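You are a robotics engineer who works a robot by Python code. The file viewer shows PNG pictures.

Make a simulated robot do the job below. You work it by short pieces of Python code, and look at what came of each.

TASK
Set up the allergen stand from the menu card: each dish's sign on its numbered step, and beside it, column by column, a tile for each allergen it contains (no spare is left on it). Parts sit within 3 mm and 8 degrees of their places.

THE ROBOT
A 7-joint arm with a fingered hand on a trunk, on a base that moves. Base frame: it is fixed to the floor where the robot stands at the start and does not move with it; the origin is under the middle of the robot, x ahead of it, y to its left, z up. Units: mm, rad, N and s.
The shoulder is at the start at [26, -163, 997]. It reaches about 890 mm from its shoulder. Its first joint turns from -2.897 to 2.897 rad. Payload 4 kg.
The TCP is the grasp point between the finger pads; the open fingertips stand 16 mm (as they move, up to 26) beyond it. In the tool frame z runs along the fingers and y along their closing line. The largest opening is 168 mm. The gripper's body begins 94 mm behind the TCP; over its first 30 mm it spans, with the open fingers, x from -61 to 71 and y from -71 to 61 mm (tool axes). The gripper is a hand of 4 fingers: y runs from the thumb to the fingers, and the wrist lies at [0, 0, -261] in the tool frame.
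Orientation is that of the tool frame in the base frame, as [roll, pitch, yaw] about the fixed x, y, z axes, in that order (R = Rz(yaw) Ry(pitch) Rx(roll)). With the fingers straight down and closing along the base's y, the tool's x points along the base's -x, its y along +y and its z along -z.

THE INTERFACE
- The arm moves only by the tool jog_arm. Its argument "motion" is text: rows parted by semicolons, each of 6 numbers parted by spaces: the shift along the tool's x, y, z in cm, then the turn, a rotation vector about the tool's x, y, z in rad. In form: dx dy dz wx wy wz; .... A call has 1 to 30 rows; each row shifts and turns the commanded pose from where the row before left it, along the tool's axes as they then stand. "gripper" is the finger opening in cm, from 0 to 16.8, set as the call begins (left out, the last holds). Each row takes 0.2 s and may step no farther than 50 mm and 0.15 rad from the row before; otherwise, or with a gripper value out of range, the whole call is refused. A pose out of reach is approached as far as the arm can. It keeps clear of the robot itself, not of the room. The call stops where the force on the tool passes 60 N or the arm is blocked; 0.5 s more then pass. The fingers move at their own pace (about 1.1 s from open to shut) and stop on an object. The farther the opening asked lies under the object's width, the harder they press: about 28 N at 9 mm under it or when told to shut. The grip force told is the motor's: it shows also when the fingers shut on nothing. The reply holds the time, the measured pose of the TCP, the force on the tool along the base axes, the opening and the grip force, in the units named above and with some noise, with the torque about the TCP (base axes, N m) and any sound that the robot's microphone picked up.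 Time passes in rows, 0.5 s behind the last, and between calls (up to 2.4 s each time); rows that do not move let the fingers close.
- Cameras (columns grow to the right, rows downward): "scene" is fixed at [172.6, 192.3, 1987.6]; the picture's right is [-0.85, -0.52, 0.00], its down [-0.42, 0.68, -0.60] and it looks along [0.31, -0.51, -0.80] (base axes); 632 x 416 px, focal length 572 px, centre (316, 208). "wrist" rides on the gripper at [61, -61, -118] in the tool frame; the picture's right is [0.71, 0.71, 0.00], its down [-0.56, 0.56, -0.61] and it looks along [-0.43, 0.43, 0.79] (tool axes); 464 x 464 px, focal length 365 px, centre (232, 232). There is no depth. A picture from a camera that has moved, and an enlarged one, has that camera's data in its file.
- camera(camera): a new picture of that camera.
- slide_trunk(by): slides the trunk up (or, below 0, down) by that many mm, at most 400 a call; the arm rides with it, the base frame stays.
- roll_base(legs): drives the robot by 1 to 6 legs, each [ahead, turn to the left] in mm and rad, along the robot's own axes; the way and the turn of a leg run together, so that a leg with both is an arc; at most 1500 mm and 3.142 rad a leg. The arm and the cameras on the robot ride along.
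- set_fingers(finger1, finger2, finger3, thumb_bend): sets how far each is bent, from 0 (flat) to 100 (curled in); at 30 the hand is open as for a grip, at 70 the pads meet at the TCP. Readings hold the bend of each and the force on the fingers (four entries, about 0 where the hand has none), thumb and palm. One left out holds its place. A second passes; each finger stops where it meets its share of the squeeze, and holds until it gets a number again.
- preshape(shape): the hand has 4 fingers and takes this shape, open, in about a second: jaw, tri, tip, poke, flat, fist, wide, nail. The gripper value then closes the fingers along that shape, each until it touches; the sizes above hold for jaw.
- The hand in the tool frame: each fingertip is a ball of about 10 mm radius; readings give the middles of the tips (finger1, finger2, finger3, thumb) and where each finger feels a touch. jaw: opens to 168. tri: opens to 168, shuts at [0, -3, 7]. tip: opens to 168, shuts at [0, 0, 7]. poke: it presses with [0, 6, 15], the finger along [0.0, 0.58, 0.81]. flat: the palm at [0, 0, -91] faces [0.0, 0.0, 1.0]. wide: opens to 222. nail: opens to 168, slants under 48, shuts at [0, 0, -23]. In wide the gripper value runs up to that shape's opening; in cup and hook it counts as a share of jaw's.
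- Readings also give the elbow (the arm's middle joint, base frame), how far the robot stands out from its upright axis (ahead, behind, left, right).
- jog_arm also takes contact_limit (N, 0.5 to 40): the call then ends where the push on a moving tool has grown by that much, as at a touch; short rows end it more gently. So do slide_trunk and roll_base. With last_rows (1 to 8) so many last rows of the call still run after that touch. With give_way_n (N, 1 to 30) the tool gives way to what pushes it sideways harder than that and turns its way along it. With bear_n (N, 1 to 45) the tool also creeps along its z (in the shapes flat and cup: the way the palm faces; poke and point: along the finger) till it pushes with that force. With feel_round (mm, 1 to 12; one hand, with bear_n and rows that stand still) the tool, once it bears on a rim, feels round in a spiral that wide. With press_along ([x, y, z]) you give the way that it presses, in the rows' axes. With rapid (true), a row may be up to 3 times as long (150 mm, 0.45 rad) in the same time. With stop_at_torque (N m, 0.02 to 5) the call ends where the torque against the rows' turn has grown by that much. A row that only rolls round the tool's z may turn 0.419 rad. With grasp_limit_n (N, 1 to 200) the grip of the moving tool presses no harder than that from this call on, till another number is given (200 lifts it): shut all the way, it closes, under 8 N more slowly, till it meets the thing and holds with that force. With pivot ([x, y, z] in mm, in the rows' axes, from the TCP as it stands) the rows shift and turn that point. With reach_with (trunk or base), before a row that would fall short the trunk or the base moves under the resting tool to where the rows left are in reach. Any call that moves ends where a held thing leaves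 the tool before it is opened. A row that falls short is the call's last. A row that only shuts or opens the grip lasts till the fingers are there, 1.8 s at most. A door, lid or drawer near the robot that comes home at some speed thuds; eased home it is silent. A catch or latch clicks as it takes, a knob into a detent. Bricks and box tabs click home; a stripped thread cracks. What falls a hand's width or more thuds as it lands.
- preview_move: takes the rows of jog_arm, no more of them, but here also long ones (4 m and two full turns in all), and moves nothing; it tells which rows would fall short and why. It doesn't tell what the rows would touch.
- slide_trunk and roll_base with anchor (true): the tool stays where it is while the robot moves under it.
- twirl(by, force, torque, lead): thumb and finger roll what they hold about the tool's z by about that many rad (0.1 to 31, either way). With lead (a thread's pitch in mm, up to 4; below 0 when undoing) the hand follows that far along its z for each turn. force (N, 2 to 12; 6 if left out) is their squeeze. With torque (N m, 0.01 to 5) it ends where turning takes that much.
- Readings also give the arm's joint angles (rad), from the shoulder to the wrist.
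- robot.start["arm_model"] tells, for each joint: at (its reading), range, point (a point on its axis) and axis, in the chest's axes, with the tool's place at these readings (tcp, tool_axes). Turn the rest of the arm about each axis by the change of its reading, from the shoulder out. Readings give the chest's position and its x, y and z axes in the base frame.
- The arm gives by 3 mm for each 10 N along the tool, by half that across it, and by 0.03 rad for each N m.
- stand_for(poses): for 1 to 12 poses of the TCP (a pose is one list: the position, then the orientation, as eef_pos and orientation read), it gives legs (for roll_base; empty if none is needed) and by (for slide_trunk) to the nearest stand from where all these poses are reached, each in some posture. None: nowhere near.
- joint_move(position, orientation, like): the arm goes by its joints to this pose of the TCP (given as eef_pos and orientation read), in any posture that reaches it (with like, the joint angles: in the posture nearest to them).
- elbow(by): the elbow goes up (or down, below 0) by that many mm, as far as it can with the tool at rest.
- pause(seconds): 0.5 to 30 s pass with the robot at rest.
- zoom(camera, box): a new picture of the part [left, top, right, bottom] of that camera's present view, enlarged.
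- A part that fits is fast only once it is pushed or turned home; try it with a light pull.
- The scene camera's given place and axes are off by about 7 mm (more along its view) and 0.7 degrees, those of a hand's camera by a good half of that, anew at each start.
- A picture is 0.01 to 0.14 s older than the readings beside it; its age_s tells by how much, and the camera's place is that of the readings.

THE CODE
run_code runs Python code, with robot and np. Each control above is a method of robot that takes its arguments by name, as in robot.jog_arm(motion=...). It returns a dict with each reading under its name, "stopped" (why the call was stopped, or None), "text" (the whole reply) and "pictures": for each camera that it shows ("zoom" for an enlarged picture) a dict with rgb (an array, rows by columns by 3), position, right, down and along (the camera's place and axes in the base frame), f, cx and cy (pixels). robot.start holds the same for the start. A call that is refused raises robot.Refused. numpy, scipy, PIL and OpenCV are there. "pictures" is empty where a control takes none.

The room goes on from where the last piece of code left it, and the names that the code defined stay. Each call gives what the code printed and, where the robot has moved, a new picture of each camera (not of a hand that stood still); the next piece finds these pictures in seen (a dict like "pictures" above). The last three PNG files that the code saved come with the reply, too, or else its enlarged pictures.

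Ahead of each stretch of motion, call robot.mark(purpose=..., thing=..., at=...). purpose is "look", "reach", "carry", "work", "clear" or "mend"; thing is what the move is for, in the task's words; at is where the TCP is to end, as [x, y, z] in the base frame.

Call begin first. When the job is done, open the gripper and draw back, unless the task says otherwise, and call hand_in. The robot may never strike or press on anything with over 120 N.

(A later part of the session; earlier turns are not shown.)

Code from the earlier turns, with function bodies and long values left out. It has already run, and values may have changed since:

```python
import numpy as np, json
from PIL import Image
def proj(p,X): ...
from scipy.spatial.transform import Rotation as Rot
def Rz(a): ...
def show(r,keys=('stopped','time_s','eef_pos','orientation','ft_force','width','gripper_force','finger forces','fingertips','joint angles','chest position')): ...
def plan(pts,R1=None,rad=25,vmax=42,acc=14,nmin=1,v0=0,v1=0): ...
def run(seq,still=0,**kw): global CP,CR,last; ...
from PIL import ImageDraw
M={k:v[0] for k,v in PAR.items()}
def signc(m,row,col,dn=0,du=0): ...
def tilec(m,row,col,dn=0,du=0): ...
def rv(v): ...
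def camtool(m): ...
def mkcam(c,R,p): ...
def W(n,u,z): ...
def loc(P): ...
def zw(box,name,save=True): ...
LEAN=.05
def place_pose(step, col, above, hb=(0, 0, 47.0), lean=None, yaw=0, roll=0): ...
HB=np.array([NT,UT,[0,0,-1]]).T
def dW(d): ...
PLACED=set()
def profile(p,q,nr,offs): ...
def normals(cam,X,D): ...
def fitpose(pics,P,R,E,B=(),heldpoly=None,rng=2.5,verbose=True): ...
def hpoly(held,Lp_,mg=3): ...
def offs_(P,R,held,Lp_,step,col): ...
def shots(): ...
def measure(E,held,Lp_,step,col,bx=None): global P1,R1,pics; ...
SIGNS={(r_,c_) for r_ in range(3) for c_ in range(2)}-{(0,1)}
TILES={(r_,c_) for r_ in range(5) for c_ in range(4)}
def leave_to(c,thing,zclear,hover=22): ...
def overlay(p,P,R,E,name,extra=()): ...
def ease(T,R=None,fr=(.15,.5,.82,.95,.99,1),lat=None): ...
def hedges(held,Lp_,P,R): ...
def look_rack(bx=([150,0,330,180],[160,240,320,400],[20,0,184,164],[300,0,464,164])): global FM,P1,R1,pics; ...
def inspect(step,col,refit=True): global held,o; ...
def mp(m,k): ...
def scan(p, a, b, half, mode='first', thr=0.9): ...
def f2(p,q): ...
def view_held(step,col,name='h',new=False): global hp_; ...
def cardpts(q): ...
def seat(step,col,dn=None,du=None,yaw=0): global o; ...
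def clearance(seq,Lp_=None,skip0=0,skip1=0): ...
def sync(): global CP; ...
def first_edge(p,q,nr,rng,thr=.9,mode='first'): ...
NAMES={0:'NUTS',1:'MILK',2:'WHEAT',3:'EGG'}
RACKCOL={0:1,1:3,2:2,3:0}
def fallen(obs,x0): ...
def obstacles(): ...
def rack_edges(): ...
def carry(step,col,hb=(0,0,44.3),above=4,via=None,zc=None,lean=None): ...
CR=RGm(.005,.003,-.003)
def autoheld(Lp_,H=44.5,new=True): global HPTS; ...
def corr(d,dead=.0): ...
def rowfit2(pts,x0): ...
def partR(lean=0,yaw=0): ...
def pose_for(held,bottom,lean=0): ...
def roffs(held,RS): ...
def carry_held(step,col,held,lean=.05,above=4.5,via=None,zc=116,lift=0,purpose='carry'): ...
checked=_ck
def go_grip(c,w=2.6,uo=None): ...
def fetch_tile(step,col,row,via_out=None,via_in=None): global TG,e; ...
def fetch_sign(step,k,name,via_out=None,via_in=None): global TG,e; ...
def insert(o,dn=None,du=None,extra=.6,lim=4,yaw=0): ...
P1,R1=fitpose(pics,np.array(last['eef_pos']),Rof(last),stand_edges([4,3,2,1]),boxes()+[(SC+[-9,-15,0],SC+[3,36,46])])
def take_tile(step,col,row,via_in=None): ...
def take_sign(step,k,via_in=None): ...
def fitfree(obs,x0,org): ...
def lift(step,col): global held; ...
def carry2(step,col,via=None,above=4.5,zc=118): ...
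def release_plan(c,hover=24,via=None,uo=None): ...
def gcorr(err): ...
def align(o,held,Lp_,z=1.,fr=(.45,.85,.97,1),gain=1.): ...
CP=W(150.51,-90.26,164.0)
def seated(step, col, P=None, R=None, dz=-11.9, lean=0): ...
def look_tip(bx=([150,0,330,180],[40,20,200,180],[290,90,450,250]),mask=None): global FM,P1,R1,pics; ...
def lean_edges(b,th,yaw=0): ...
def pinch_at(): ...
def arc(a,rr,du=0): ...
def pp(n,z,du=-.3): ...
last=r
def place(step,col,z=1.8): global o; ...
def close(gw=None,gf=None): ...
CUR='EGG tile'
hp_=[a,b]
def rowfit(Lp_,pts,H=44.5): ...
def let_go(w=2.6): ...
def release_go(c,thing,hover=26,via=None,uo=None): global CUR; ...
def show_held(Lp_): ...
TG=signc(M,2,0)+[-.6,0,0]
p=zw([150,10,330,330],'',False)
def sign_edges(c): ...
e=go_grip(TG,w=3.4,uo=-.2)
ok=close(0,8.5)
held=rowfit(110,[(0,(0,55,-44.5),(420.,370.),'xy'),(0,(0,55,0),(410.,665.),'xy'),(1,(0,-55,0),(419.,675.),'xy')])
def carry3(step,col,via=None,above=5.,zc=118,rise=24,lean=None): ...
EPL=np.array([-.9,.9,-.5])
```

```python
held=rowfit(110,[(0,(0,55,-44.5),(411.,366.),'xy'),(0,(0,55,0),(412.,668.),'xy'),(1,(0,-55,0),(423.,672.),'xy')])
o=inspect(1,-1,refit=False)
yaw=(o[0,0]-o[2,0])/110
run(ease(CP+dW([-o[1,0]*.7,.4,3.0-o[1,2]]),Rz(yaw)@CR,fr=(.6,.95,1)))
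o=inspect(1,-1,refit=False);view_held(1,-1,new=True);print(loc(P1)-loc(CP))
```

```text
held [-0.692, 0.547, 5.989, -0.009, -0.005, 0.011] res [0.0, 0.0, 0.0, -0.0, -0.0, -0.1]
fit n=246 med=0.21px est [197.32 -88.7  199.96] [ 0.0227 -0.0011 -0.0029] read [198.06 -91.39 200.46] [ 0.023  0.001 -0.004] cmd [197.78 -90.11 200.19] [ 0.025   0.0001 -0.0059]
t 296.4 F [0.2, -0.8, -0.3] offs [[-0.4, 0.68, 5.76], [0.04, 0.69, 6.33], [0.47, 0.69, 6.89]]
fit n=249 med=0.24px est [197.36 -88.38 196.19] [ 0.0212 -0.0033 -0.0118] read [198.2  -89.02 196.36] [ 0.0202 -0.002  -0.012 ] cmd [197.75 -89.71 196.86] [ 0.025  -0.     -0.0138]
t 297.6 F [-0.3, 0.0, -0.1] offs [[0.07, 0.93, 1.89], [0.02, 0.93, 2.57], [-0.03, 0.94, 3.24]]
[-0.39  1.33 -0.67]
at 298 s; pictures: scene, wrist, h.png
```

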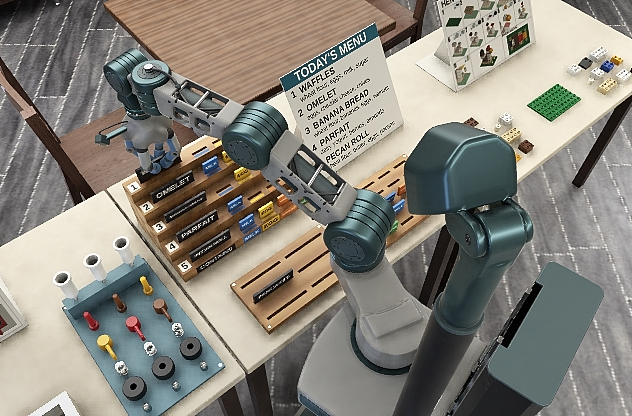

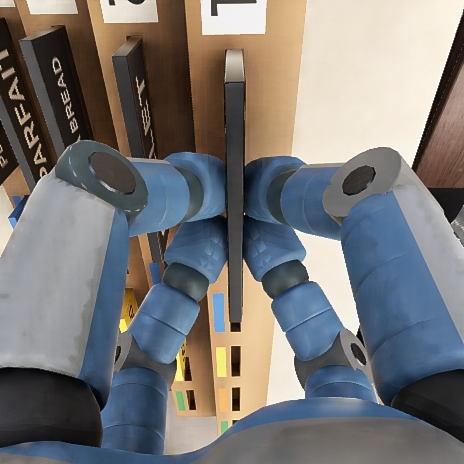

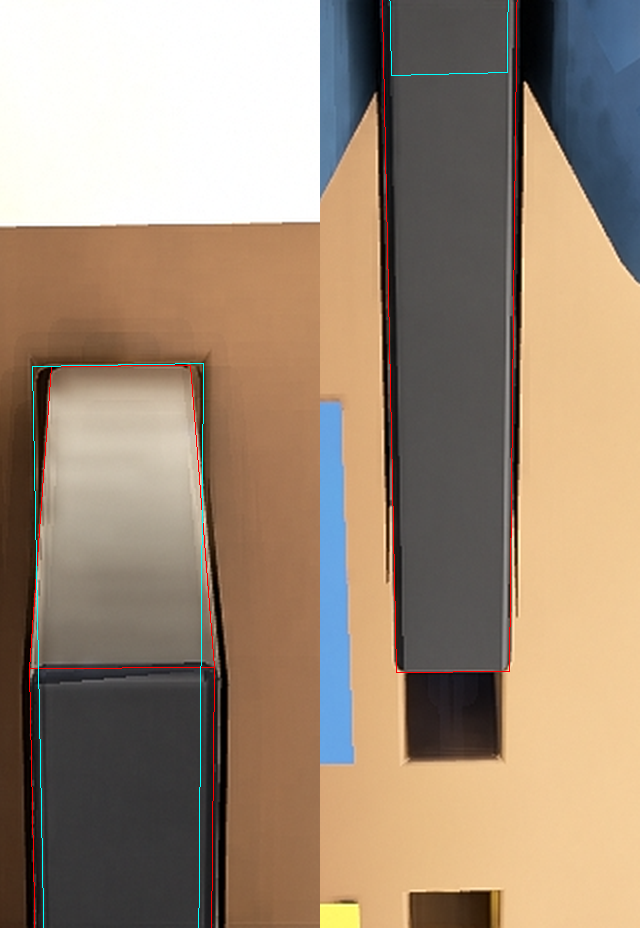

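```python
run(ease(CP+dW([0,-.8,-.6]),fr=(.8,1)))
o=inspect(1,-1,refit=False);view_held(1,-1,new=True);print(loc(P1)-loc(CP))
if abs(o[1,1]+.2)<.9 and abs(o[1,0])<.9:
    e0=loc(P1)-loc(CP);r=insert(o,dn=-o[1,0]*.7,du=-(o[1,1]+.2)*.6,extra=-.6,lim=4.5)
    o=inspect(1,-1,refit=False);print('est-cmd',np.round(e0,2),np.round(loc(P1)-loc(CP),2));view_held(1,-1,'seat',new=True)
```

```text
fit n=244 med=0.21px est [197.52 -88.45 194.93] [ 0.0215 -0.0033 -0.0121] read [196.8  -87.7  194.86] [ 0.0202 -0.002  -0.012 ] cmd [197.75 -90.51 196.26] [ 0.025  -0.     -0.0138]
t 298.5 F [-0.5, -0.1, -1.0] offs [[0.26, 0.85, 0.62], [0.2, 0.86, 1.3], [0.13, 0.86, 1.98]]
[-0.23  2.06 -1.33]
at 299 s; pictures: scene, wrist, h.png
```

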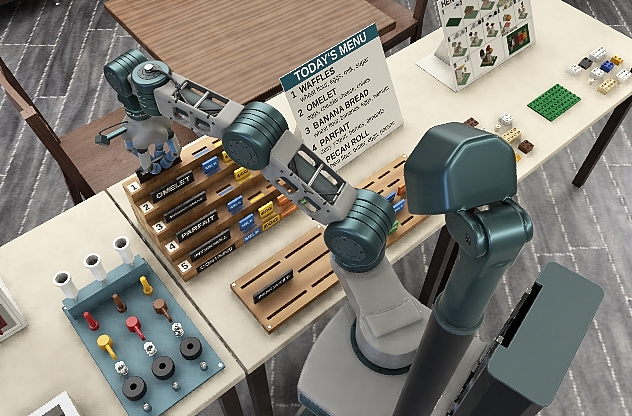

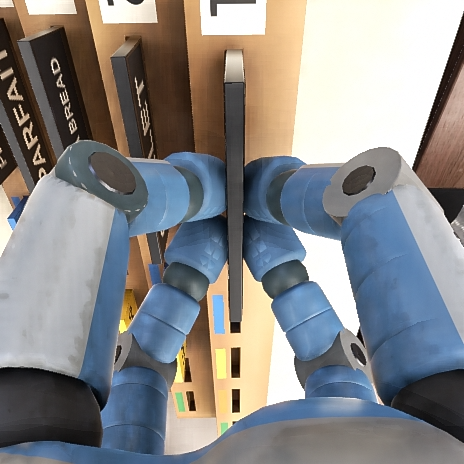

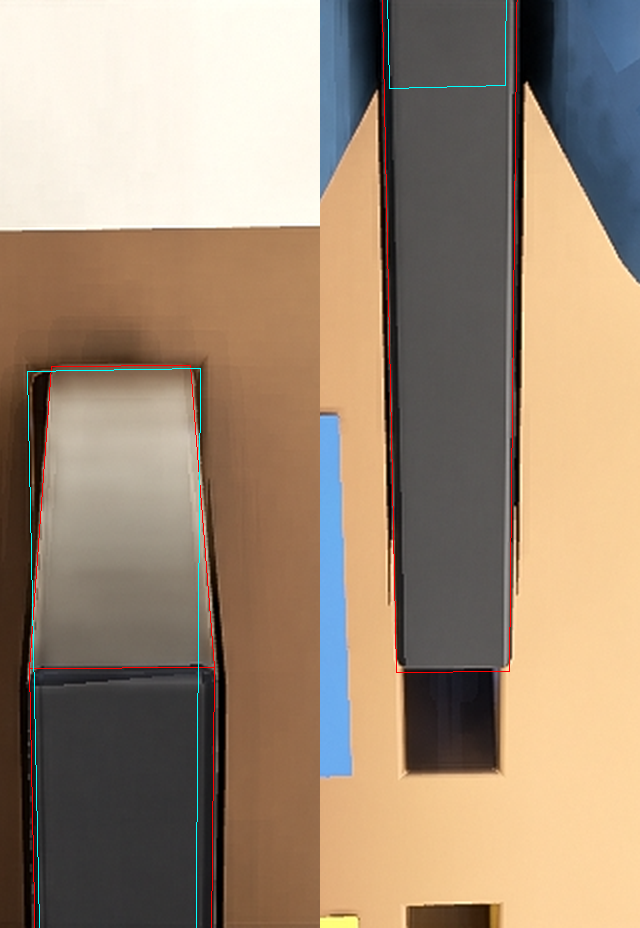

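```python
run(ease(CP+dW([0,-.7,0]),fr=(1,)))
o=inspect(1,-1,refit=False);view_held(1,-1,new=True);print(loc(P1)-loc(CP))
if abs(o[1,1]+.2)<.75 and abs(o[1,0])<.9:
    e0=loc(P1)-loc(CP);r=insert(o,dn=-o[1,0]*.7,du=-(o[1,1]+.2)*.5,extra=-1.,lim=4.5)
    o=inspect(1,-1,refit=False);print('est-cmd',np.round(e0,2),np.round(loc(P1)-loc(CP),2));view_held(1,-1,'seat',new=True)
```

```text
fit n=253 med=0.23px est [197.48 -90.01 195.52] [ 0.0215 -0.0033 -0.0123] read [198.87 -90.06 194.76] [ 0.0202 -0.002  -0.014 ] cmd [197.75 -91.21 196.26] [ 0.025  -0.     -0.0138]
t 299.3 F [-0.2, -0.2, -1.0] offs [[0.23, -0.71, 1.21], [0.15, -0.7, 1.89], [0.08, -0.7, 2.57]]
[-0.27  1.2  -0.74]
STOPPED stopped in row 5: the force on the tool changed by as much as was asked; the commanded pose now lies on the row's line, as far along as the tool got
{'time_s': 300.8, 'ft_force': [0.6, -1.3, 0.5], 'width': 15.0, 'finger forces': [9.2, 7.6, 8.6, 0.1, 7.6, 0.0]}
fit n=205 med=0.15px est [196.56 -89.35 188.41] [ 0.0217 -0.0032 -0.0123] read [196.82 -90.55 187.26] [ 0.0202 -0.002  -0.013 ] cmd [197.64 -90.96 183.37] [ 0.025  -0.     -0.0138]
t 300.8 F [0.6, -1.3, 0.5] offs [[-0.68, -0.04, -5.89], [-0.76, -0.04, -5.22], [-0.84, -0.03, -4.55]]
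est-cmd [-0.27  1.2  -0.74] [-1.08  1.61  5.04]
at 301 s; pictures: scene, wrist, h.png, seat.png
```

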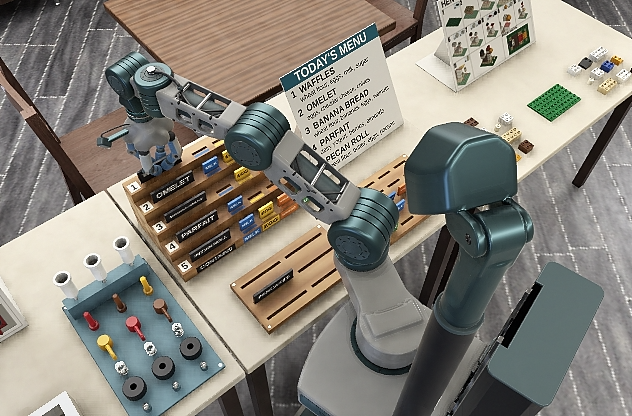

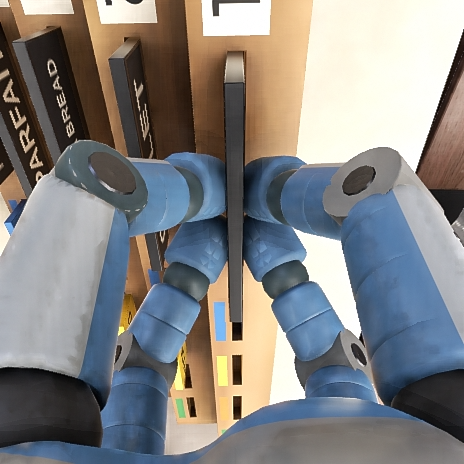

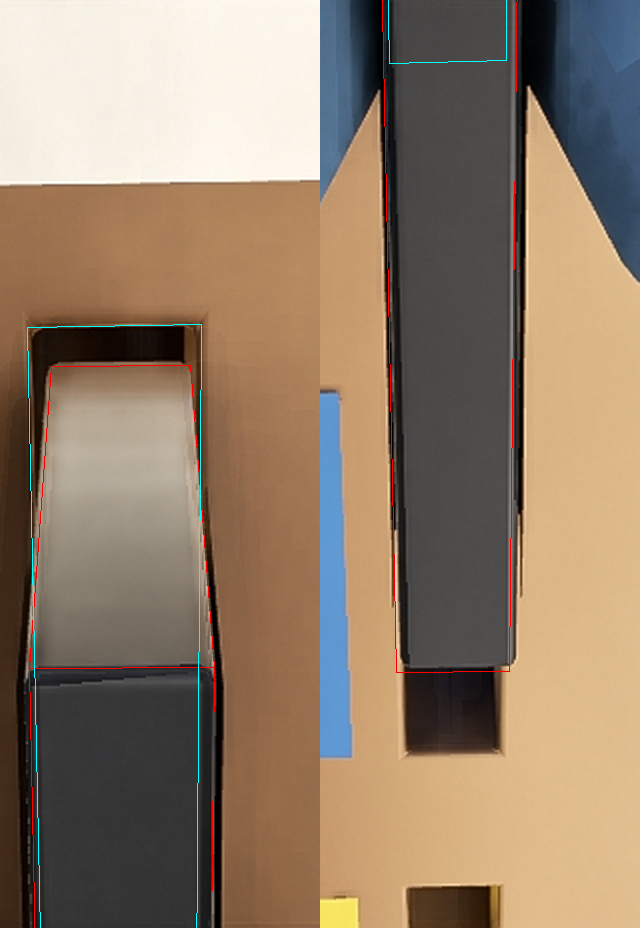

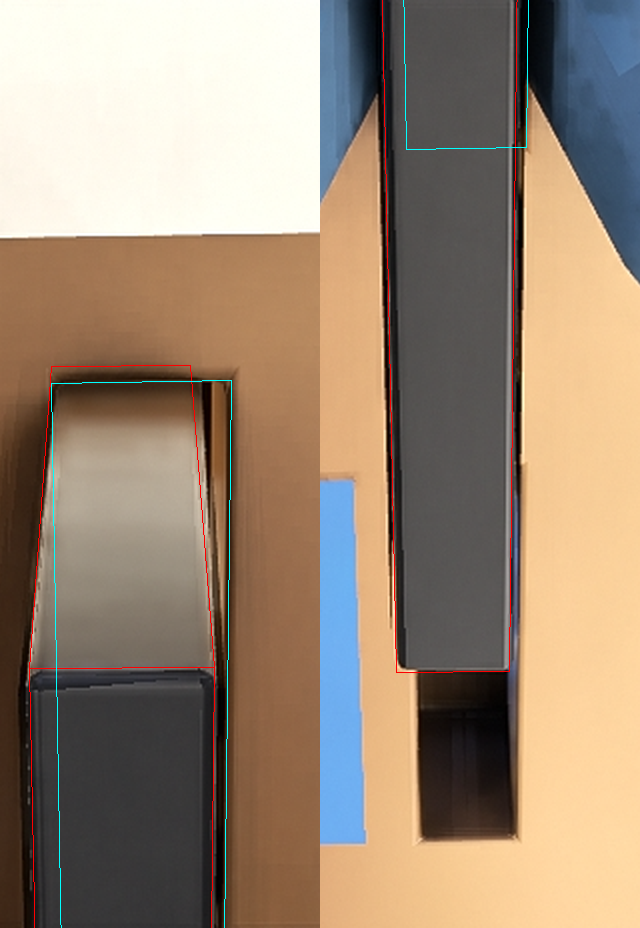

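```python
CP=W(197.64,-90.96,188.6)
seq=[(CP+dW([dn,du,-z]),CR) for dn,du,z in ((.6,-.3,.8),(.8,-.4,3.2),(.8,-.4,5.6))]
r=run(seq,contact_limit=5);show(r,('time_s','ft_force','width','finger forces'))
o=inspect(1,-1,refit=False);print(loc(P1)-loc(CP))
if r['stopped']: CP=np.r_[CP[:2],P1[2]+.5]
assert o[1,2]<-6
print(let_go(2.6));PLACED.add((1,-1))
o=inspect(1,-1,refit=False);held=seated(1,-1);view_held(1,-1,'seat',new=True)
```

```text
{'time_s': 301.9, 'ft_force': [0.2, -0.8, -0.4], 'width': 15.3, 'finger forces': [8.5, 8.0, 8.8, 0.0, 7.4, 0.0]}
fit n=200 med=0.14px est [196.75 -89.52 182.8 ] [ 0.0221 -0.0039 -0.0122] read [197.26 -90.92 183.86] [ 0.0216 -0.0034 -0.013 ] cmd [198.44 -91.36 183.  ] [ 0.025  -0.     -0.0138]
t 301.9 F [0.2, -0.8, -0.4] offs [[-0.48, -0.24, -11.54], [-0.55, -0.24, -10.83], [-0.63, -0.23, -10.12]]
[-1.69  1.84 -0.2 ]
let go 303.3 26.8 [0.0, 0.1, 0.0, 0.0, 0.1, 0.1] [21.4 22.3 21.8 20.9] [0.2, 0.1, -0.5] None
True
fit n=198 med=0.18px est [196.82 -89.13 182.67] [ 0.0214 -0.0034 -0.012 ] read [197.36 -90.58 183.76] [ 0.0202 -0.002  -0.013 ] cmd [198.44 -91.36 183.  ] [ 0.025  -0.     -0.0138]
t 303.3 F [0.2, 0.1, -0.5] offs [[-0.45, 0.17, -11.64], [-0.51, 0.17, -10.96], [-0.57, 0.18, -10.27]]
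at 303 s; pictures: scene, wrist, seat.png
```

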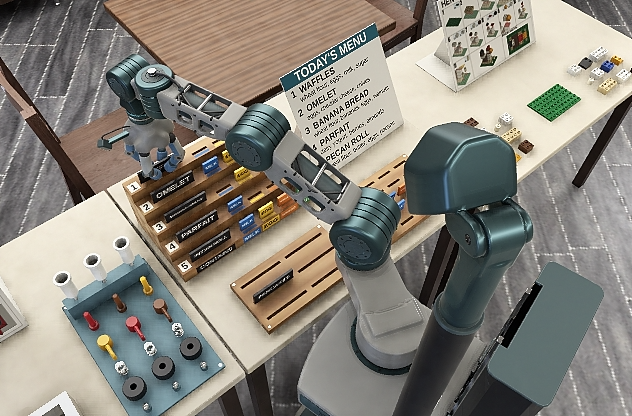

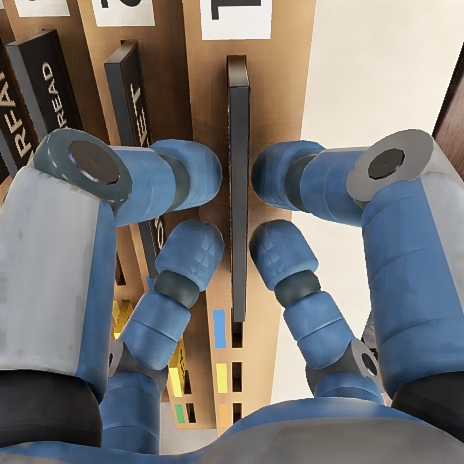

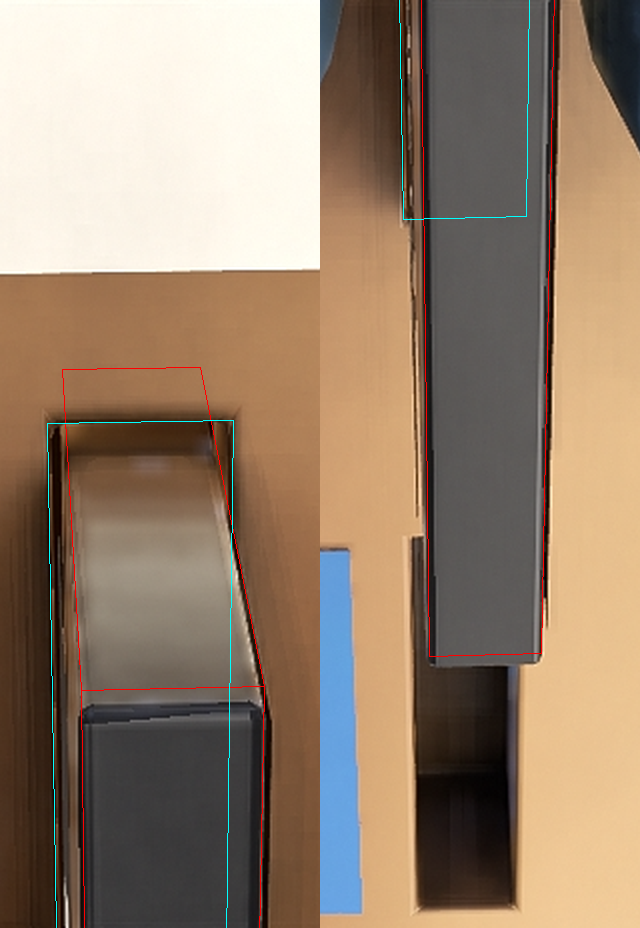

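```python
TG=tilec(M,2,1)+[-1.8,0,0]
release_go(TG,'MILK tile');look_rack()
assert np.abs(loc(P1)-loc(last['eef_pos'])).max()<3.5
def top_edges(c,L=20): 
    f=lambda a,b:W(c[0]+a*2.92,c[1]+b*L,c[2]);return [(f(-1,1),f(1,1)),(f(-1,-1),f(1,-1)),(f(-1,1),f(-1,-1)),(f(1,1),f(1,-1))]
p=zw([120,80,300,260],'',False)
overlay(p,P1,R1,top_edges(tilec(M,2,1))+top_edges(tilec(M,1,1)),'ov')
```

```text
clear [('(1, -1)', np.float64(10.1)), ('rack(2, 1)', np.float64(16.7)), ('rack(1, 1)', np.float64(19.8))] card 82.6
{'time_s': 307.7, 'ft_force': [-0.2, -0.6, -0.2], 'width': 26.3, 'finger forces': [0.0, 0.1, 0.0, 0.1, 0.1, 0.0], 'chest position': [218.8, -289.7, 1079.0]}
fit n=274 med=0.27px est [-144.18 -519.59   78.01] [-0.007   0.0006 -0.0085] read [-145.81 -519.47   78.16] [-0.0068  0.0011 -0.0019] cmd [-141.62 -520.45   77.18] [0. 0. 0.]
at 308 s; pictures: scene, wrist, ov.png
```

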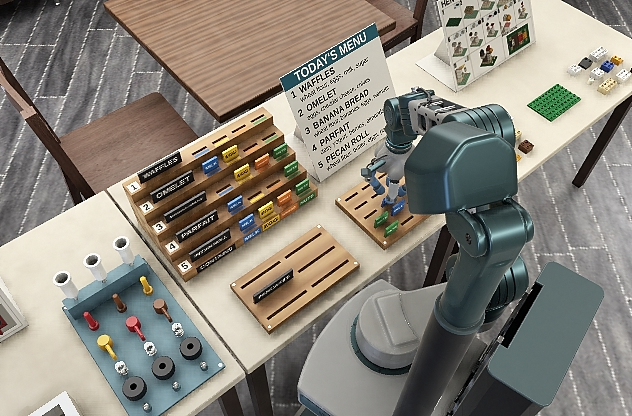

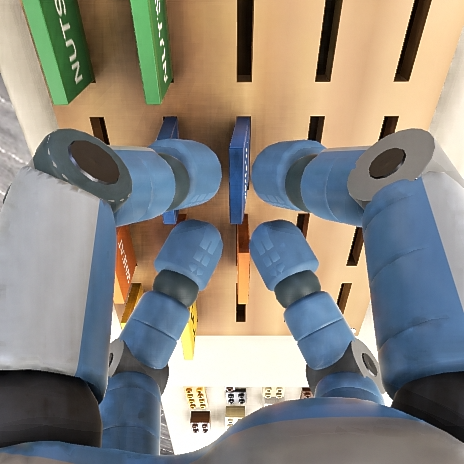

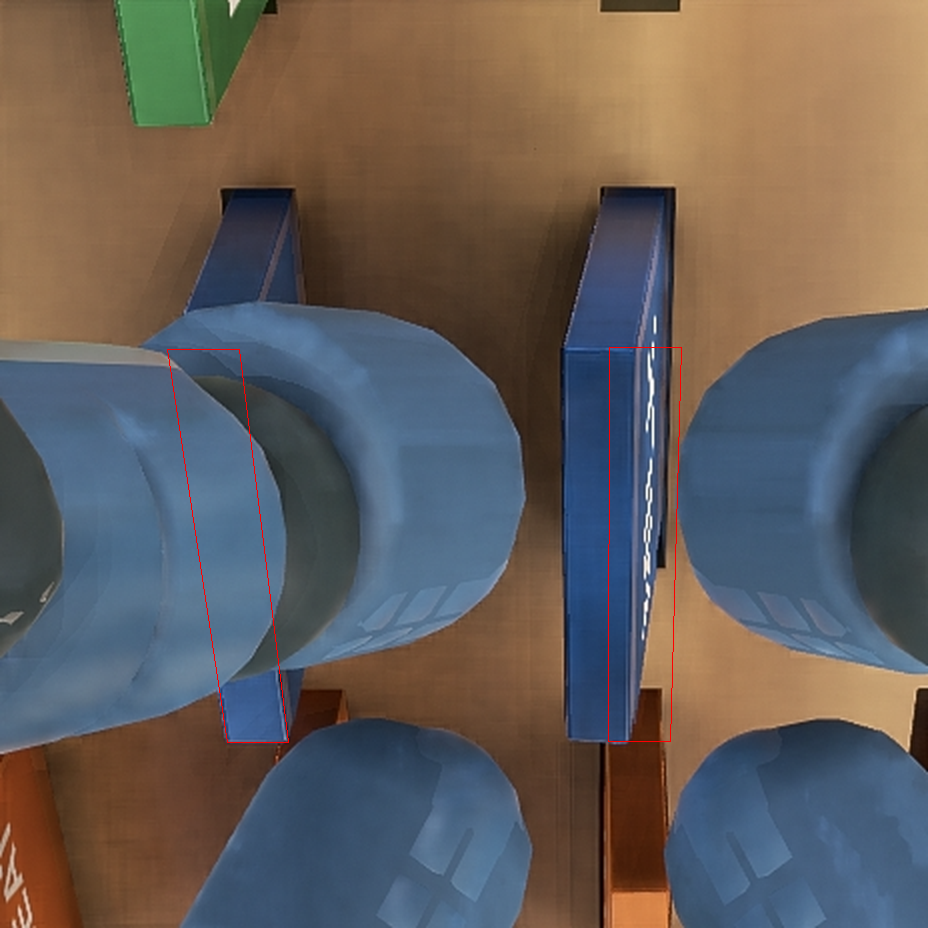

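```python
TG[0]=-143.0
e=go_grip(TG,w=3.0)
assert abs(e[0])<1.8 and abs(e[1])<2.2 and -2<e[2]<1.6,'offset'
ok=close(1.0,6.5);print(ok)
assert min(np.array(last['finger forces'])[[0,1,2,4]])>2
TILES.discard((2,1))
try: lift(1,0)
finally: show_held(40)
```

```text
fit n=186 med=0.48px est [-143.66 -519.87   49.47] [-0.0064  0.0018  0.0009] read [-145.66 -518.99   50.06] [-0.0075  0.0004  0.0021] cmd [-141.01 -520.45   49.15] [0. 0. 0.]
err [-0.56 -0.42 -0.81] est-cmd before [-2.56  0.86  0.83] after [-2.65  0.58  0.32] F [1.1, -0.4, -1.7] [0.0, 0.0, 0.0, 0.0, 0.0, 0.0]
grip 310.3 14.5 6.0 [4.0, 4.1, 4.4, 3.7] [[10.7, -5.4, 6.2], [-4.7, 10.2, 6.4], [-9.5, 4.9, 5.6], [5.0, -8.8, 5.2]] [[16.1, -0.7, 5.2], [-0.5, 16.3, 4.9], [-13.9, -0.3, 5.7], [-0.4, -14.0, 6.0]] [-0.2, -0.7, 0.2]
True
lifted {'time_s': 311.7, 'width': 14.7, 'finger forces': [4.0, 4.3, 4.5, 0.0, 3.9, 0.0], 'ft_force': [0.1, -0.4, -0.5], 'touch': [[9.5, -4.9, 5.8], [-4.9, 10.9, 6.0], [-8.8, 5.3, 4.9], [5.1, -9.0, 5.1]]}
bottom x [498.0, 494.0, 492.0, 485.0, 485.0, 484.0, 484.0] rows [np.float64(134.6), np.float64(265.2), np.float64(183.1)] sides 3
held [0.042, -0.416, 2.689, -0.014, -0.065, 0.005] res [-0.0, 0.0, -0.0, 0.0, -0.0, 0.0, 0.0]
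at 312 s; pictures: scene, wrist, h.png
```

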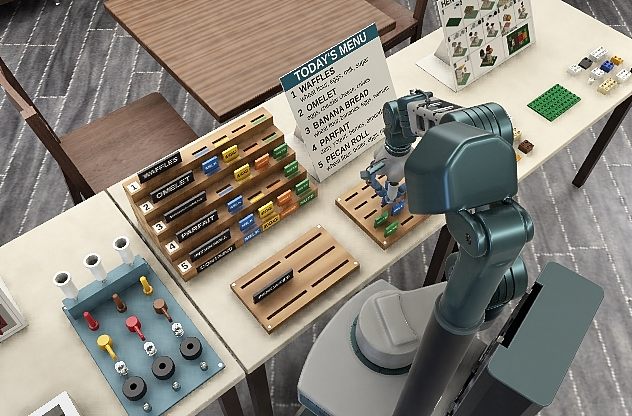

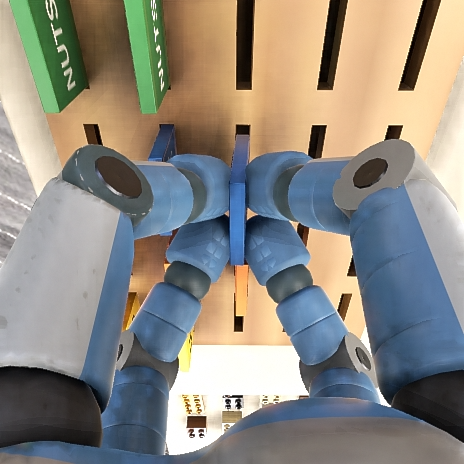

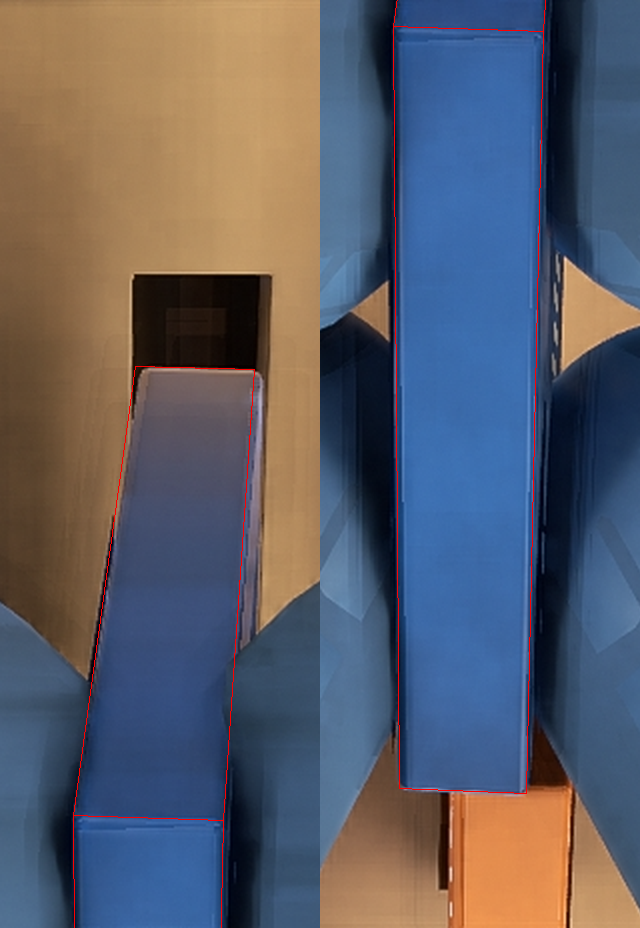

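```python
t,Rp,H=held;x=Rot.from_matrix(HB.T@Rp).as_rotvec();x[1]=-.03;held=(t,HB@rv(x),H)
carry3(1,0,via=[W(50,-330,200)],above=5.5,lean=.01)
inspect(1,0);view_held(1,0)
```

```text
clear [('step1', np.float64(10.8)), ('(2, 1)', np.float64(15.1)), ('(2, 0)', np.float64(15.7))] card 69.9
19 {'time_s': 315.9, 'width': 14.6, 'finger forces': [4.5, 5.0, 5.2, 0.1, 4.3, 0.0], 'ft_force': [0.2, 0.1, -0.4], 'chest position': [218.9, -289.7, 1078.5], 'joint angles': [0.691, -0.677, 0.737, 0.904, -0.026, 1.496, 1.033]}
bottom x [468.0, 467.0, 466.0, 465.0, 465.0, 464.0, 464.0] rows [np.float64(135.2), np.float64(266.3), np.float64(183.9)] sides 3
held [0.409, -0.413, 3.291, -0.016, -0.037, 0.013] res [-0.0, 0.0, -0.0, 0.0, -0.5, 0.2, 0.4]
fit n=207 med=0.25px est [ 196.83 -191.5   202.91] [0.0042 0.0021 0.0006] read [ 197.28 -192.31  202.36] [ 0.0031  0.004  -0.0009] cmd [ 196.8  -194.21  202.89] [ 0.01    0.     -0.0018]
t 315.9 F [0.2, 0.1, -0.4] offs [[1.1, 1.83, 6.34], [1.35, 1.84, 6.63], [1.61, 1.84, 6.91]]
at 316 s; pictures: scene, wrist, h.png
```

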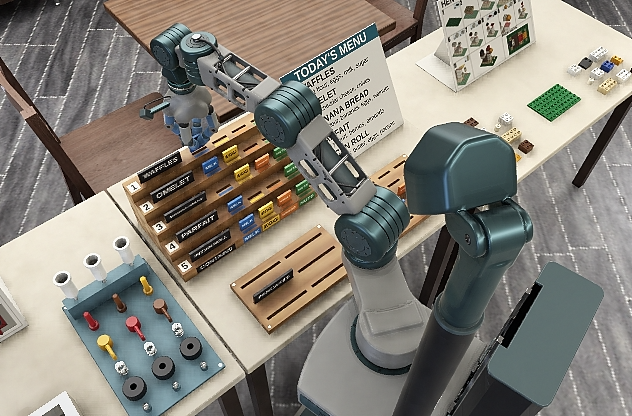

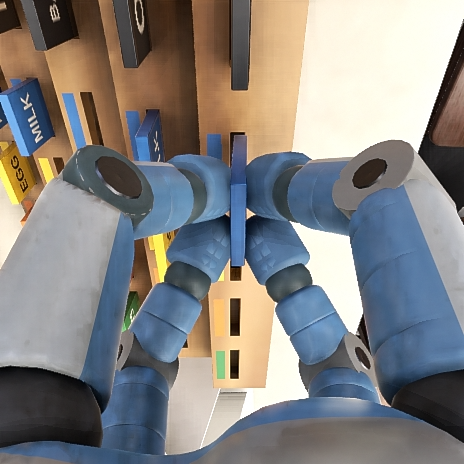

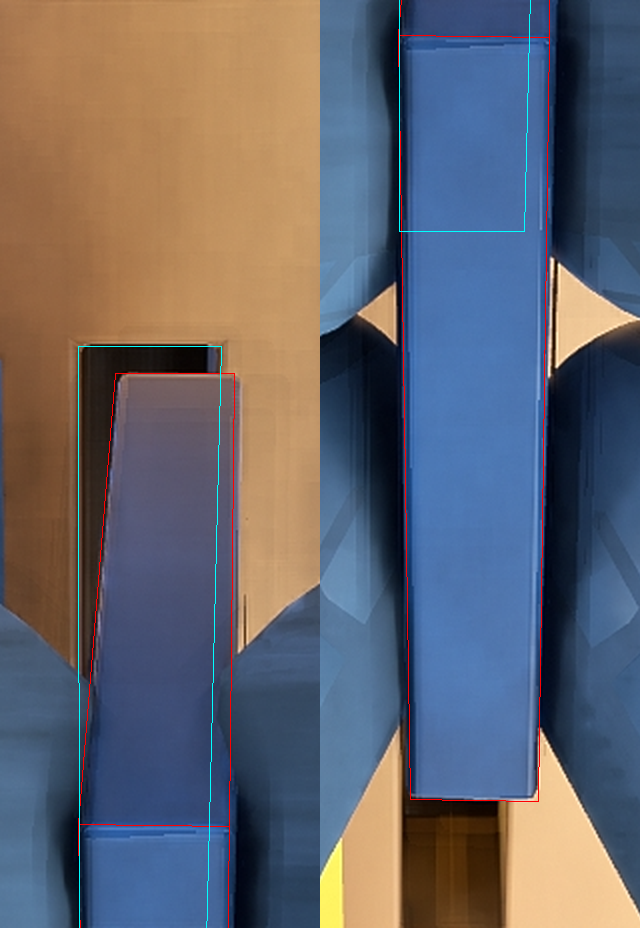

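```python
ok=place(1,0,z=2.6);print(ok,last['finger forces'])
if ok: print(let_go(2.7))
```

```text
bottom x [461.0] rows [np.float64(134.8), np.float64(265.9), np.float64(185.3)] sides 3
held [0.461, -1.094, 2.707, 0.002, -0.029, 0.006] res [-0.0, 0.0, -0.0, -0.0, 0.9, -0.4, -0.6]
fit n=213 med=0.23px est [ 196.26 -193.05  199.09] [ 0.0051  0.0024 -0.014 ] read [ 196.06 -193.99  198.26] [ 0.0038  0.0032 -0.0159] cmd [ 195.86 -195.09  199.14] [ 0.01   -0.0001 -0.0145]
t 317.1 F [-0.2, -0.3, 0.5] offs [[0.64, 0.4, 2.29], [0.49, 0.4, 2.2], [0.33, 0.4, 2.11]]
est-cmd [0.03 2.71 0.02] [ 0.4   2.04 -0.05]
{'time_s': 318.6, 'ft_force': [-0.8, -0.8, -0.2], 'width': 14.5, 'finger forces': [4.9, 5.1, 5.0, 0.0, 4.8, 0.1]}
fit n=201 med=0.18px est [ 195.8  -193.56  184.42] [ 0.0045  0.0014 -0.0135] read [ 195.91 -195.73  184.86] [ 0.004   0.0017 -0.0159] cmd [ 195.79 -194.96  184.34] [ 0.01   -0.     -0.0068]
t 318.6 F [-0.8, -0.8, -0.2] offs [[0.15, -0.15, -12.39], [0.01, -0.15, -12.47], [-0.14, -0.15, -12.54]]
est-cmd [ 0.4   2.04 -0.05] [0.01 1.4  0.08]
True [4.9, 5.1, 5.0, 0.0, 4.8, 0.1]
let go 319.7 27.3 [0.0, 0.0, 0.1, 0.0, 0.1, 0.1] [22.5 22.8 21.5 22.6] [0.7, 0.0, 0.8] None
True
at 320 s; pictures: scene, wrist, h2.png, seat.png
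```

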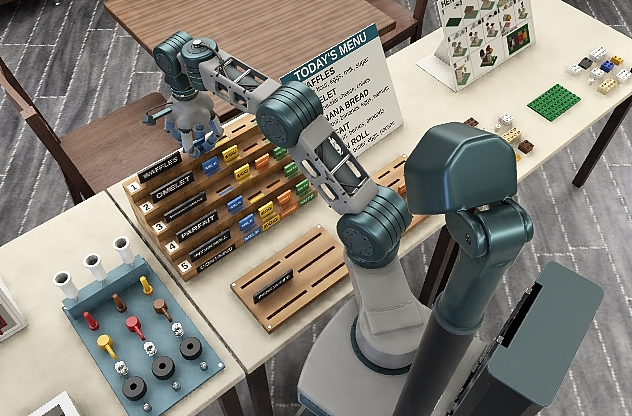

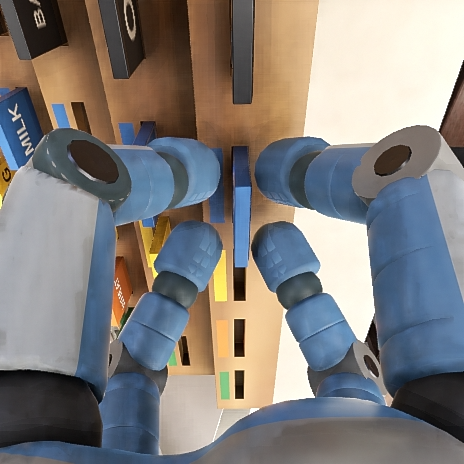

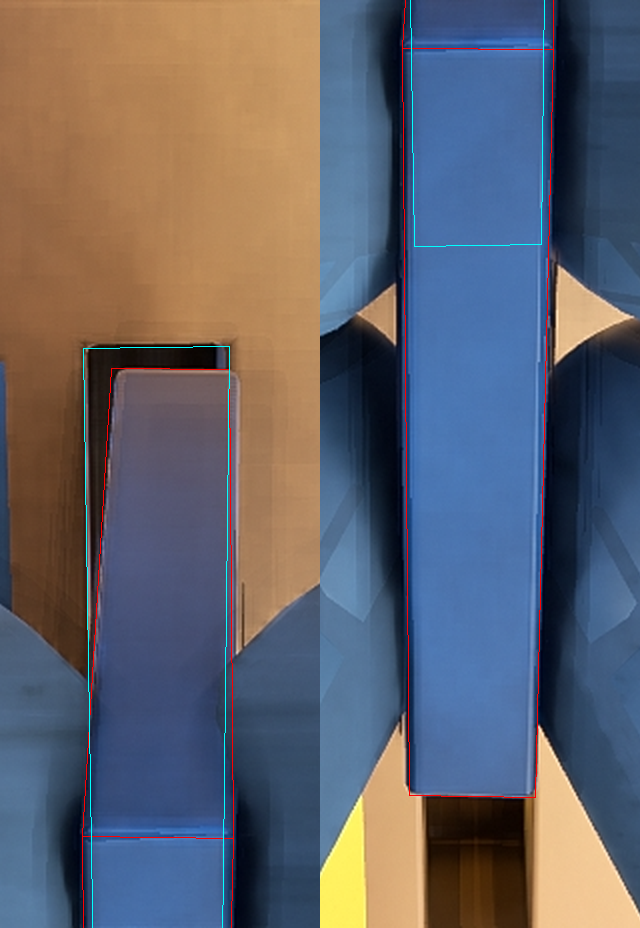

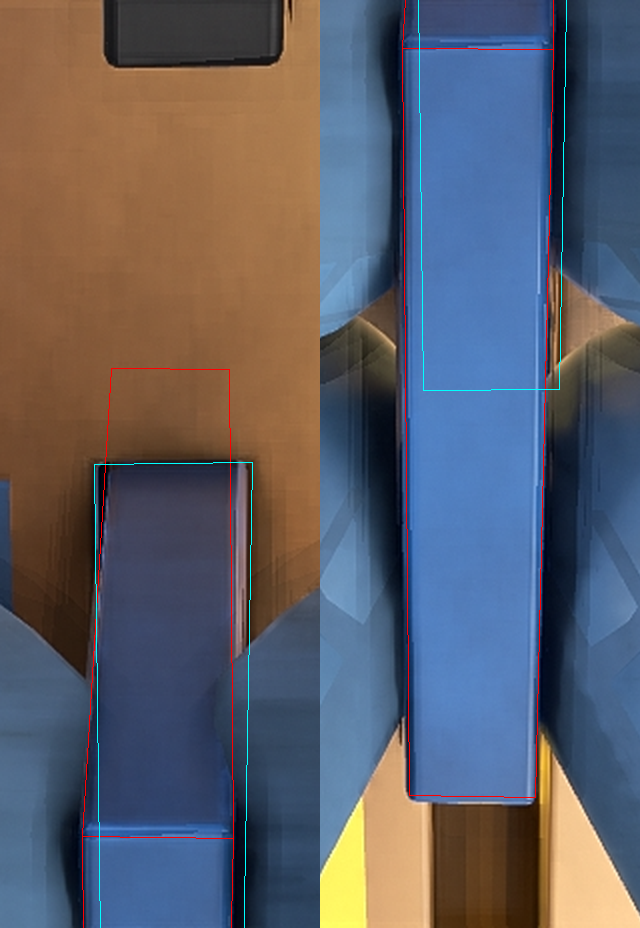

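```python
def fetch2(step,col,row,via_out,via_in):
    global TG,e
    rc=RACKCOL[col];TG=tilec(M,row,rc);assert (row,rc) in TILES
    release_go(TG,NAMES[rc]+' tile',via=via_out);look_rack()
    assert np.abs(loc(P1)-loc(last['eef_pos'])).max()<3.5
    e=go_grip(TG,w=2.7)
    assert abs(e[0])<1.5 and abs(e[1])<2.2 and -2.2<e[2]<1.6,'offset'
    close(1.0,6.5);assert min(np.array(last['finger forces'])[[0,1,2,4]])>2
    TILES.discard((row,rc));lift(step,col)
    carry3(step,col,via=via_in,above=5,lean=.01);inspect(step,col);view_held(step,col)
EPL=np.array([-.3,1.6,0])
fetch2(1,1,1,[W(20,-380,185)],[W(30,-375,195)])
```

```text
clear [('(1, 0)', np.float64(6.4)), ('rack(1, 3)', np.float64(16.7)), ('rack(0, 3)', np.float64(21.2))] card 57.3
{'time_s': 323.8, 'ft_force': [-0.3, 0.2, 0.1], 'width': 27.2, 'finger forces': [0.1, 0.0, 0.0, 0.1, 0.0, 0.0], 'chest position': [218.6, -290.2, 1078.8]}
fit n=171 med=0.42px est [-179.32 -637.13   77.72] [-0.0003  0.0029 -0.0018] read [-179.61 -636.67   78.56] [-0.0039  0.004  -0.0049] cmd [-175.87 -636.49   77.18] [ 0. -0. -0.]
fit n=126 med=0.62px est [-176.03 -634.73   50.24] [-0.0004  0.0002 -0.0026] read [-176.52 -634.25   50.66] [-0.0054  0.0026 -0.0059] cmd [-173.85 -635.25   49.44] [ 0. -0. -0.]
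err [ 0.64  0.76 -0.04] est-cmd before [-3.45 -0.64  0.54] after [-2.18  0.52  0.8 ] F [0.0, -0.9, -0.3] [0.0, 0.0, 0.1, 0.0, 0.0, 0.0]
grip 325.8 14.5 6.8 [4.2, 3.1, 2.9, 4.3] [[10.7, -4.7, 6.5], [-4.7, 9.8, 4.8], [-10.0, 5.3, 4.0], [4.7, -9.2, 5.8]] [[14.9, 0.4, 6.3], [0.7, 14.8, 4.4], [-15.0, -0.3, 4.9], [-0.1, -15.3, 5.8]] [0.2, 0.2, 0.1]
lifted {'time_s': 327.2, 'width': 14.0, 'finger forces': [4.9, 3.8, 3.8, 0.0, 4.9, 0.0], 'ft_force': [0.0, -0.2, -0.9], 'touch': [[9.7, -5.5, 6.5], [-5.3, 10.5, 4.8], [-8.6, 5.0, 4.3], [5.3, -8.1, 5.5]]}
bottom x [421.0, 421.0, 421.0, 422.0, 422.0, 422.0, 422.0] rows [np.float64(137.9), np.float64(267.2), np.float64(187.0)] sides 2
held [0.193, -2.526, 1.772, -0.011, 0.01, 0.0] res [0.0, -0.0, 0.0, -0.0, -0.0, 0.0]
clear [('step1', np.float64(10.7)), ('(2, 1)', np.float64(14.6)), ('(1, 0)', np.float64(14.8))] card 49.9
21 {'time_s': 331.9, 'width': 15.2, 'finger forces': [5.8, 4.0, 3.8, 0.0, 6.1, 0.0], 'ft_force': [-0.6, 0.0, 0.1], 'chest position': [219.1, -290.2, 1079.0], 'joint angles': [0.759, -0.648, 0.714, 0.944, -0.031, 1.478, 0.937]}
bottom x [429.0, 426.0, 426.0, 426.0, 428.0, 426.0, 428.0] rows [np.float64(138.1), np.float64(268.2), np.float64(189.8)] sides 3
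held [0.341, -3.305, 2.04, 0.011, 0.008, 0.004] res [0.0, -0.0, 0.0, -0.0, -0.1, 0.0, 0.1]
fit n=145 med=0.24px est [ 196.81 -249.2   202.04] [0.0049 0.0026 0.003 ] read [ 196.07 -250.6   201.86] [0.0032 0.0024 0.0021] cmd [ 197.83 -250.94  202.84] [ 0.01   -0.      0.0028]
t 331.9 F [-0.6, 0.0, 0.1] offs [[-0.82, 0.45, 4.73], [-0.69, 0.46, 4.46], [-0.56, 0.46, 4.19]]
at 332 s; pictures: scene, wrist, h.png
```

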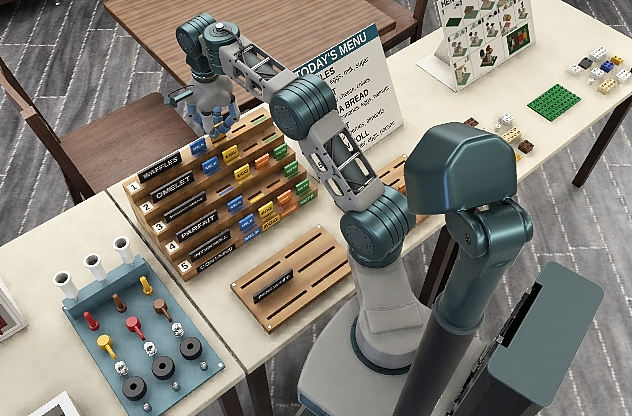

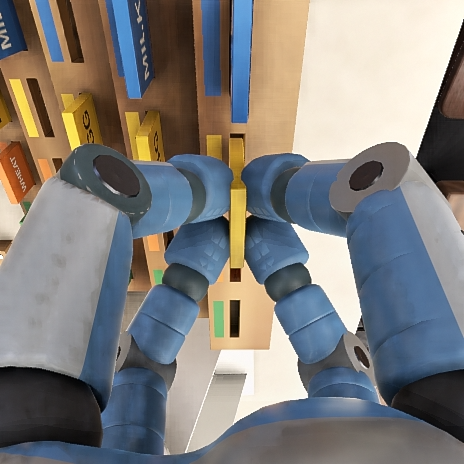

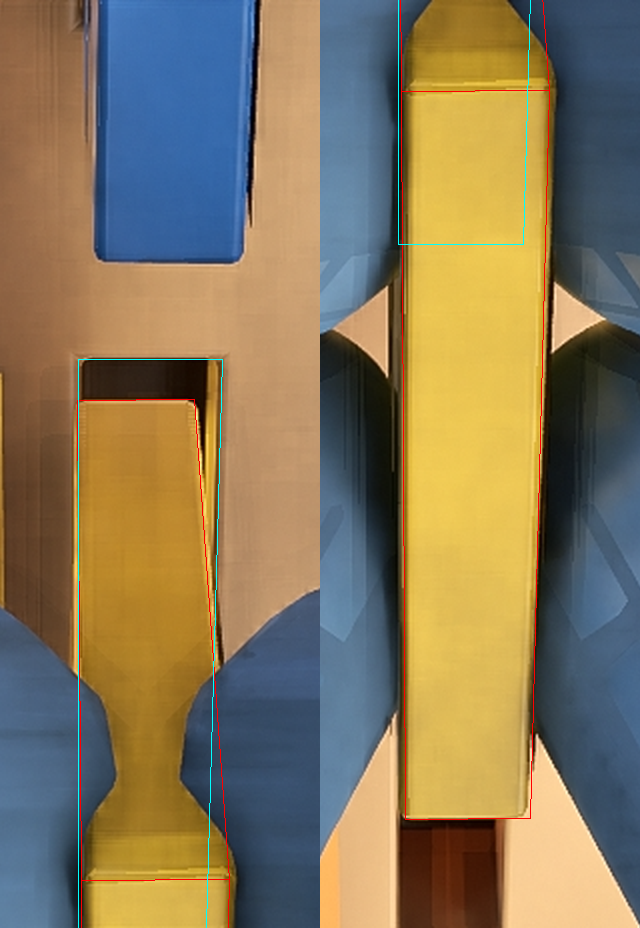

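```python
ok=place(1,1,z=2.6);print(ok,last['finger forces'])
if ok: print(let_go(2.7))
```

```text
STOPPED stopped in row 5: the force on the tool changed by as much as was asked; the commanded pose now lies on the row's line, as far along as the tool got
{'time_s': 333.5, 'ft_force': [-0.5, -0.6, 2.7], 'width': 15.5, 'finger forces': [6.6, 4.0, 4.0, 0.1, 6.6, 0.1]}
fit n=141 med=0.23px est [ 197.27 -249.02  195.63] [ 0.0053  0.0032 -0.0062] read [ 197.48 -249.8   195.16] [ 0.0047  0.0052 -0.0059] cmd [ 198.31 -250.95  185.78] [ 0.01   -0.     -0.0037]
t 333.5 F [-0.5, -0.6, 2.7] offs [[-0.19, 0.67, -1.68], [-0.24, 0.67, -1.96], [-0.29, 0.67, -2.24]]
est-cmd [-1.02  1.74 -0.8 ] [-1.04  1.93  9.85]
False [6.6, 4.0, 4.0, 0.1, 6.6, 0.1]
at 333 s; pictures: scene, wrist, seat.png
```

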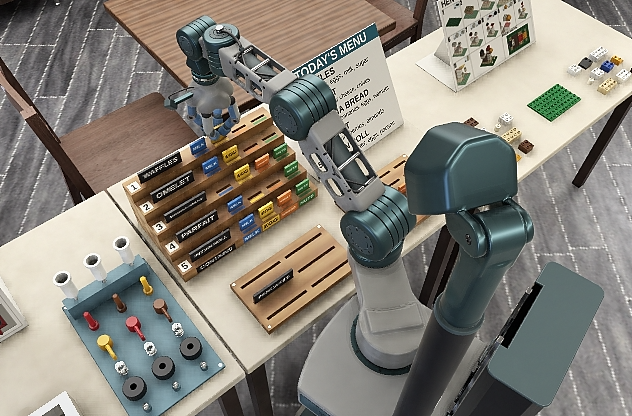

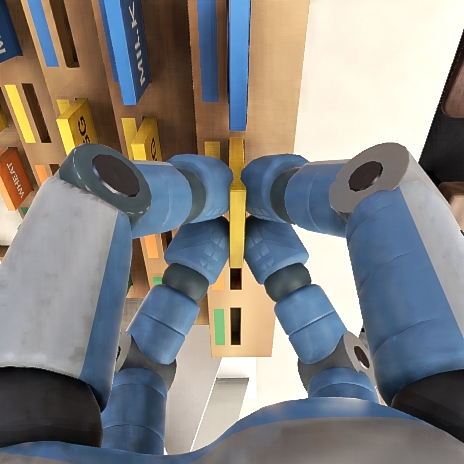

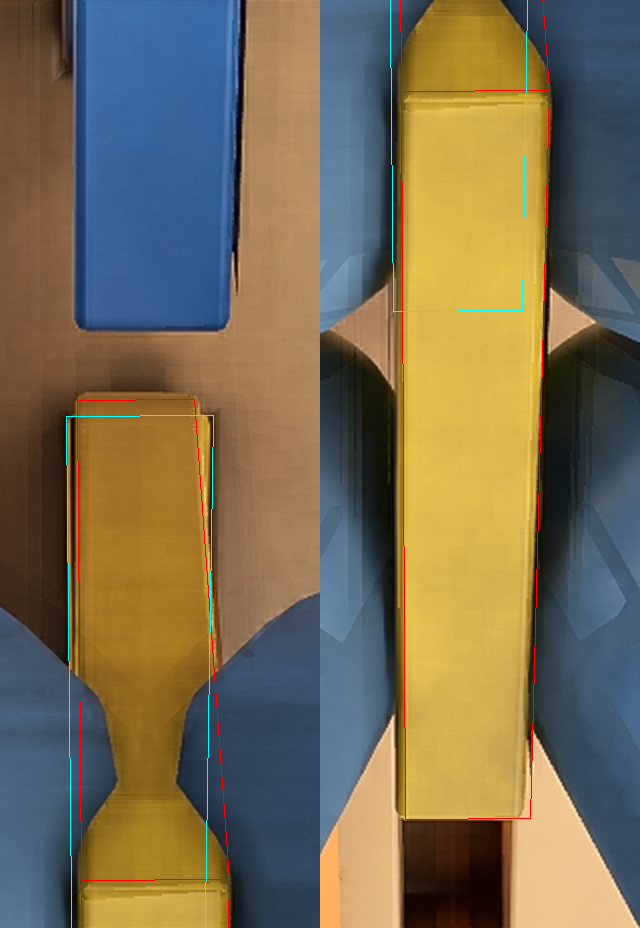

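```python
CP=W(198.31,-250.95,195.4)
run([(CP+dW([0,-.5,2.0]),CR),(CP+dW([.1,-1.4,2.2]),CR)])
o=inspect(1,1);view_held(1,1);print(loc(P1)-loc(CP),last['finger forces'])
```

```text
bottom x [422.0, 422.0, 422.0, 422.0, 422.0, 418.0, 424.0, 424.0, 421.0, 421.0] rows [np.float64(138.2), np.float64(268.7), np.float64(189.6)] sides 3
held [0.193, -2.889, 2.662, 0.005, 0.01, 0.003] res [0.0, -0.0, 0.0, -0.0, 0.7, -0.2, -0.4]
fit n=146 med=0.25px est [ 197.46 -251.16  196.89] [ 0.0052  0.003  -0.0056] read [ 197.53 -252.42  197.46] [ 0.004   0.0031 -0.0079] cmd [ 198.41 -252.35  197.6 ] [ 0.01   -0.     -0.0037]
t 334.4 F [-0.5, -0.2, -0.3] offs [[-0.22, -1.32, 0.09], [-0.27, -1.31, -0.08], [-0.32, -1.31, -0.24]]
[-0.95  1.19 -0.71] [6.6, 4.0, 4.0, 0.0, 6.6, 0.1]
at 334 s; pictures: scene, wrist, h.png
```

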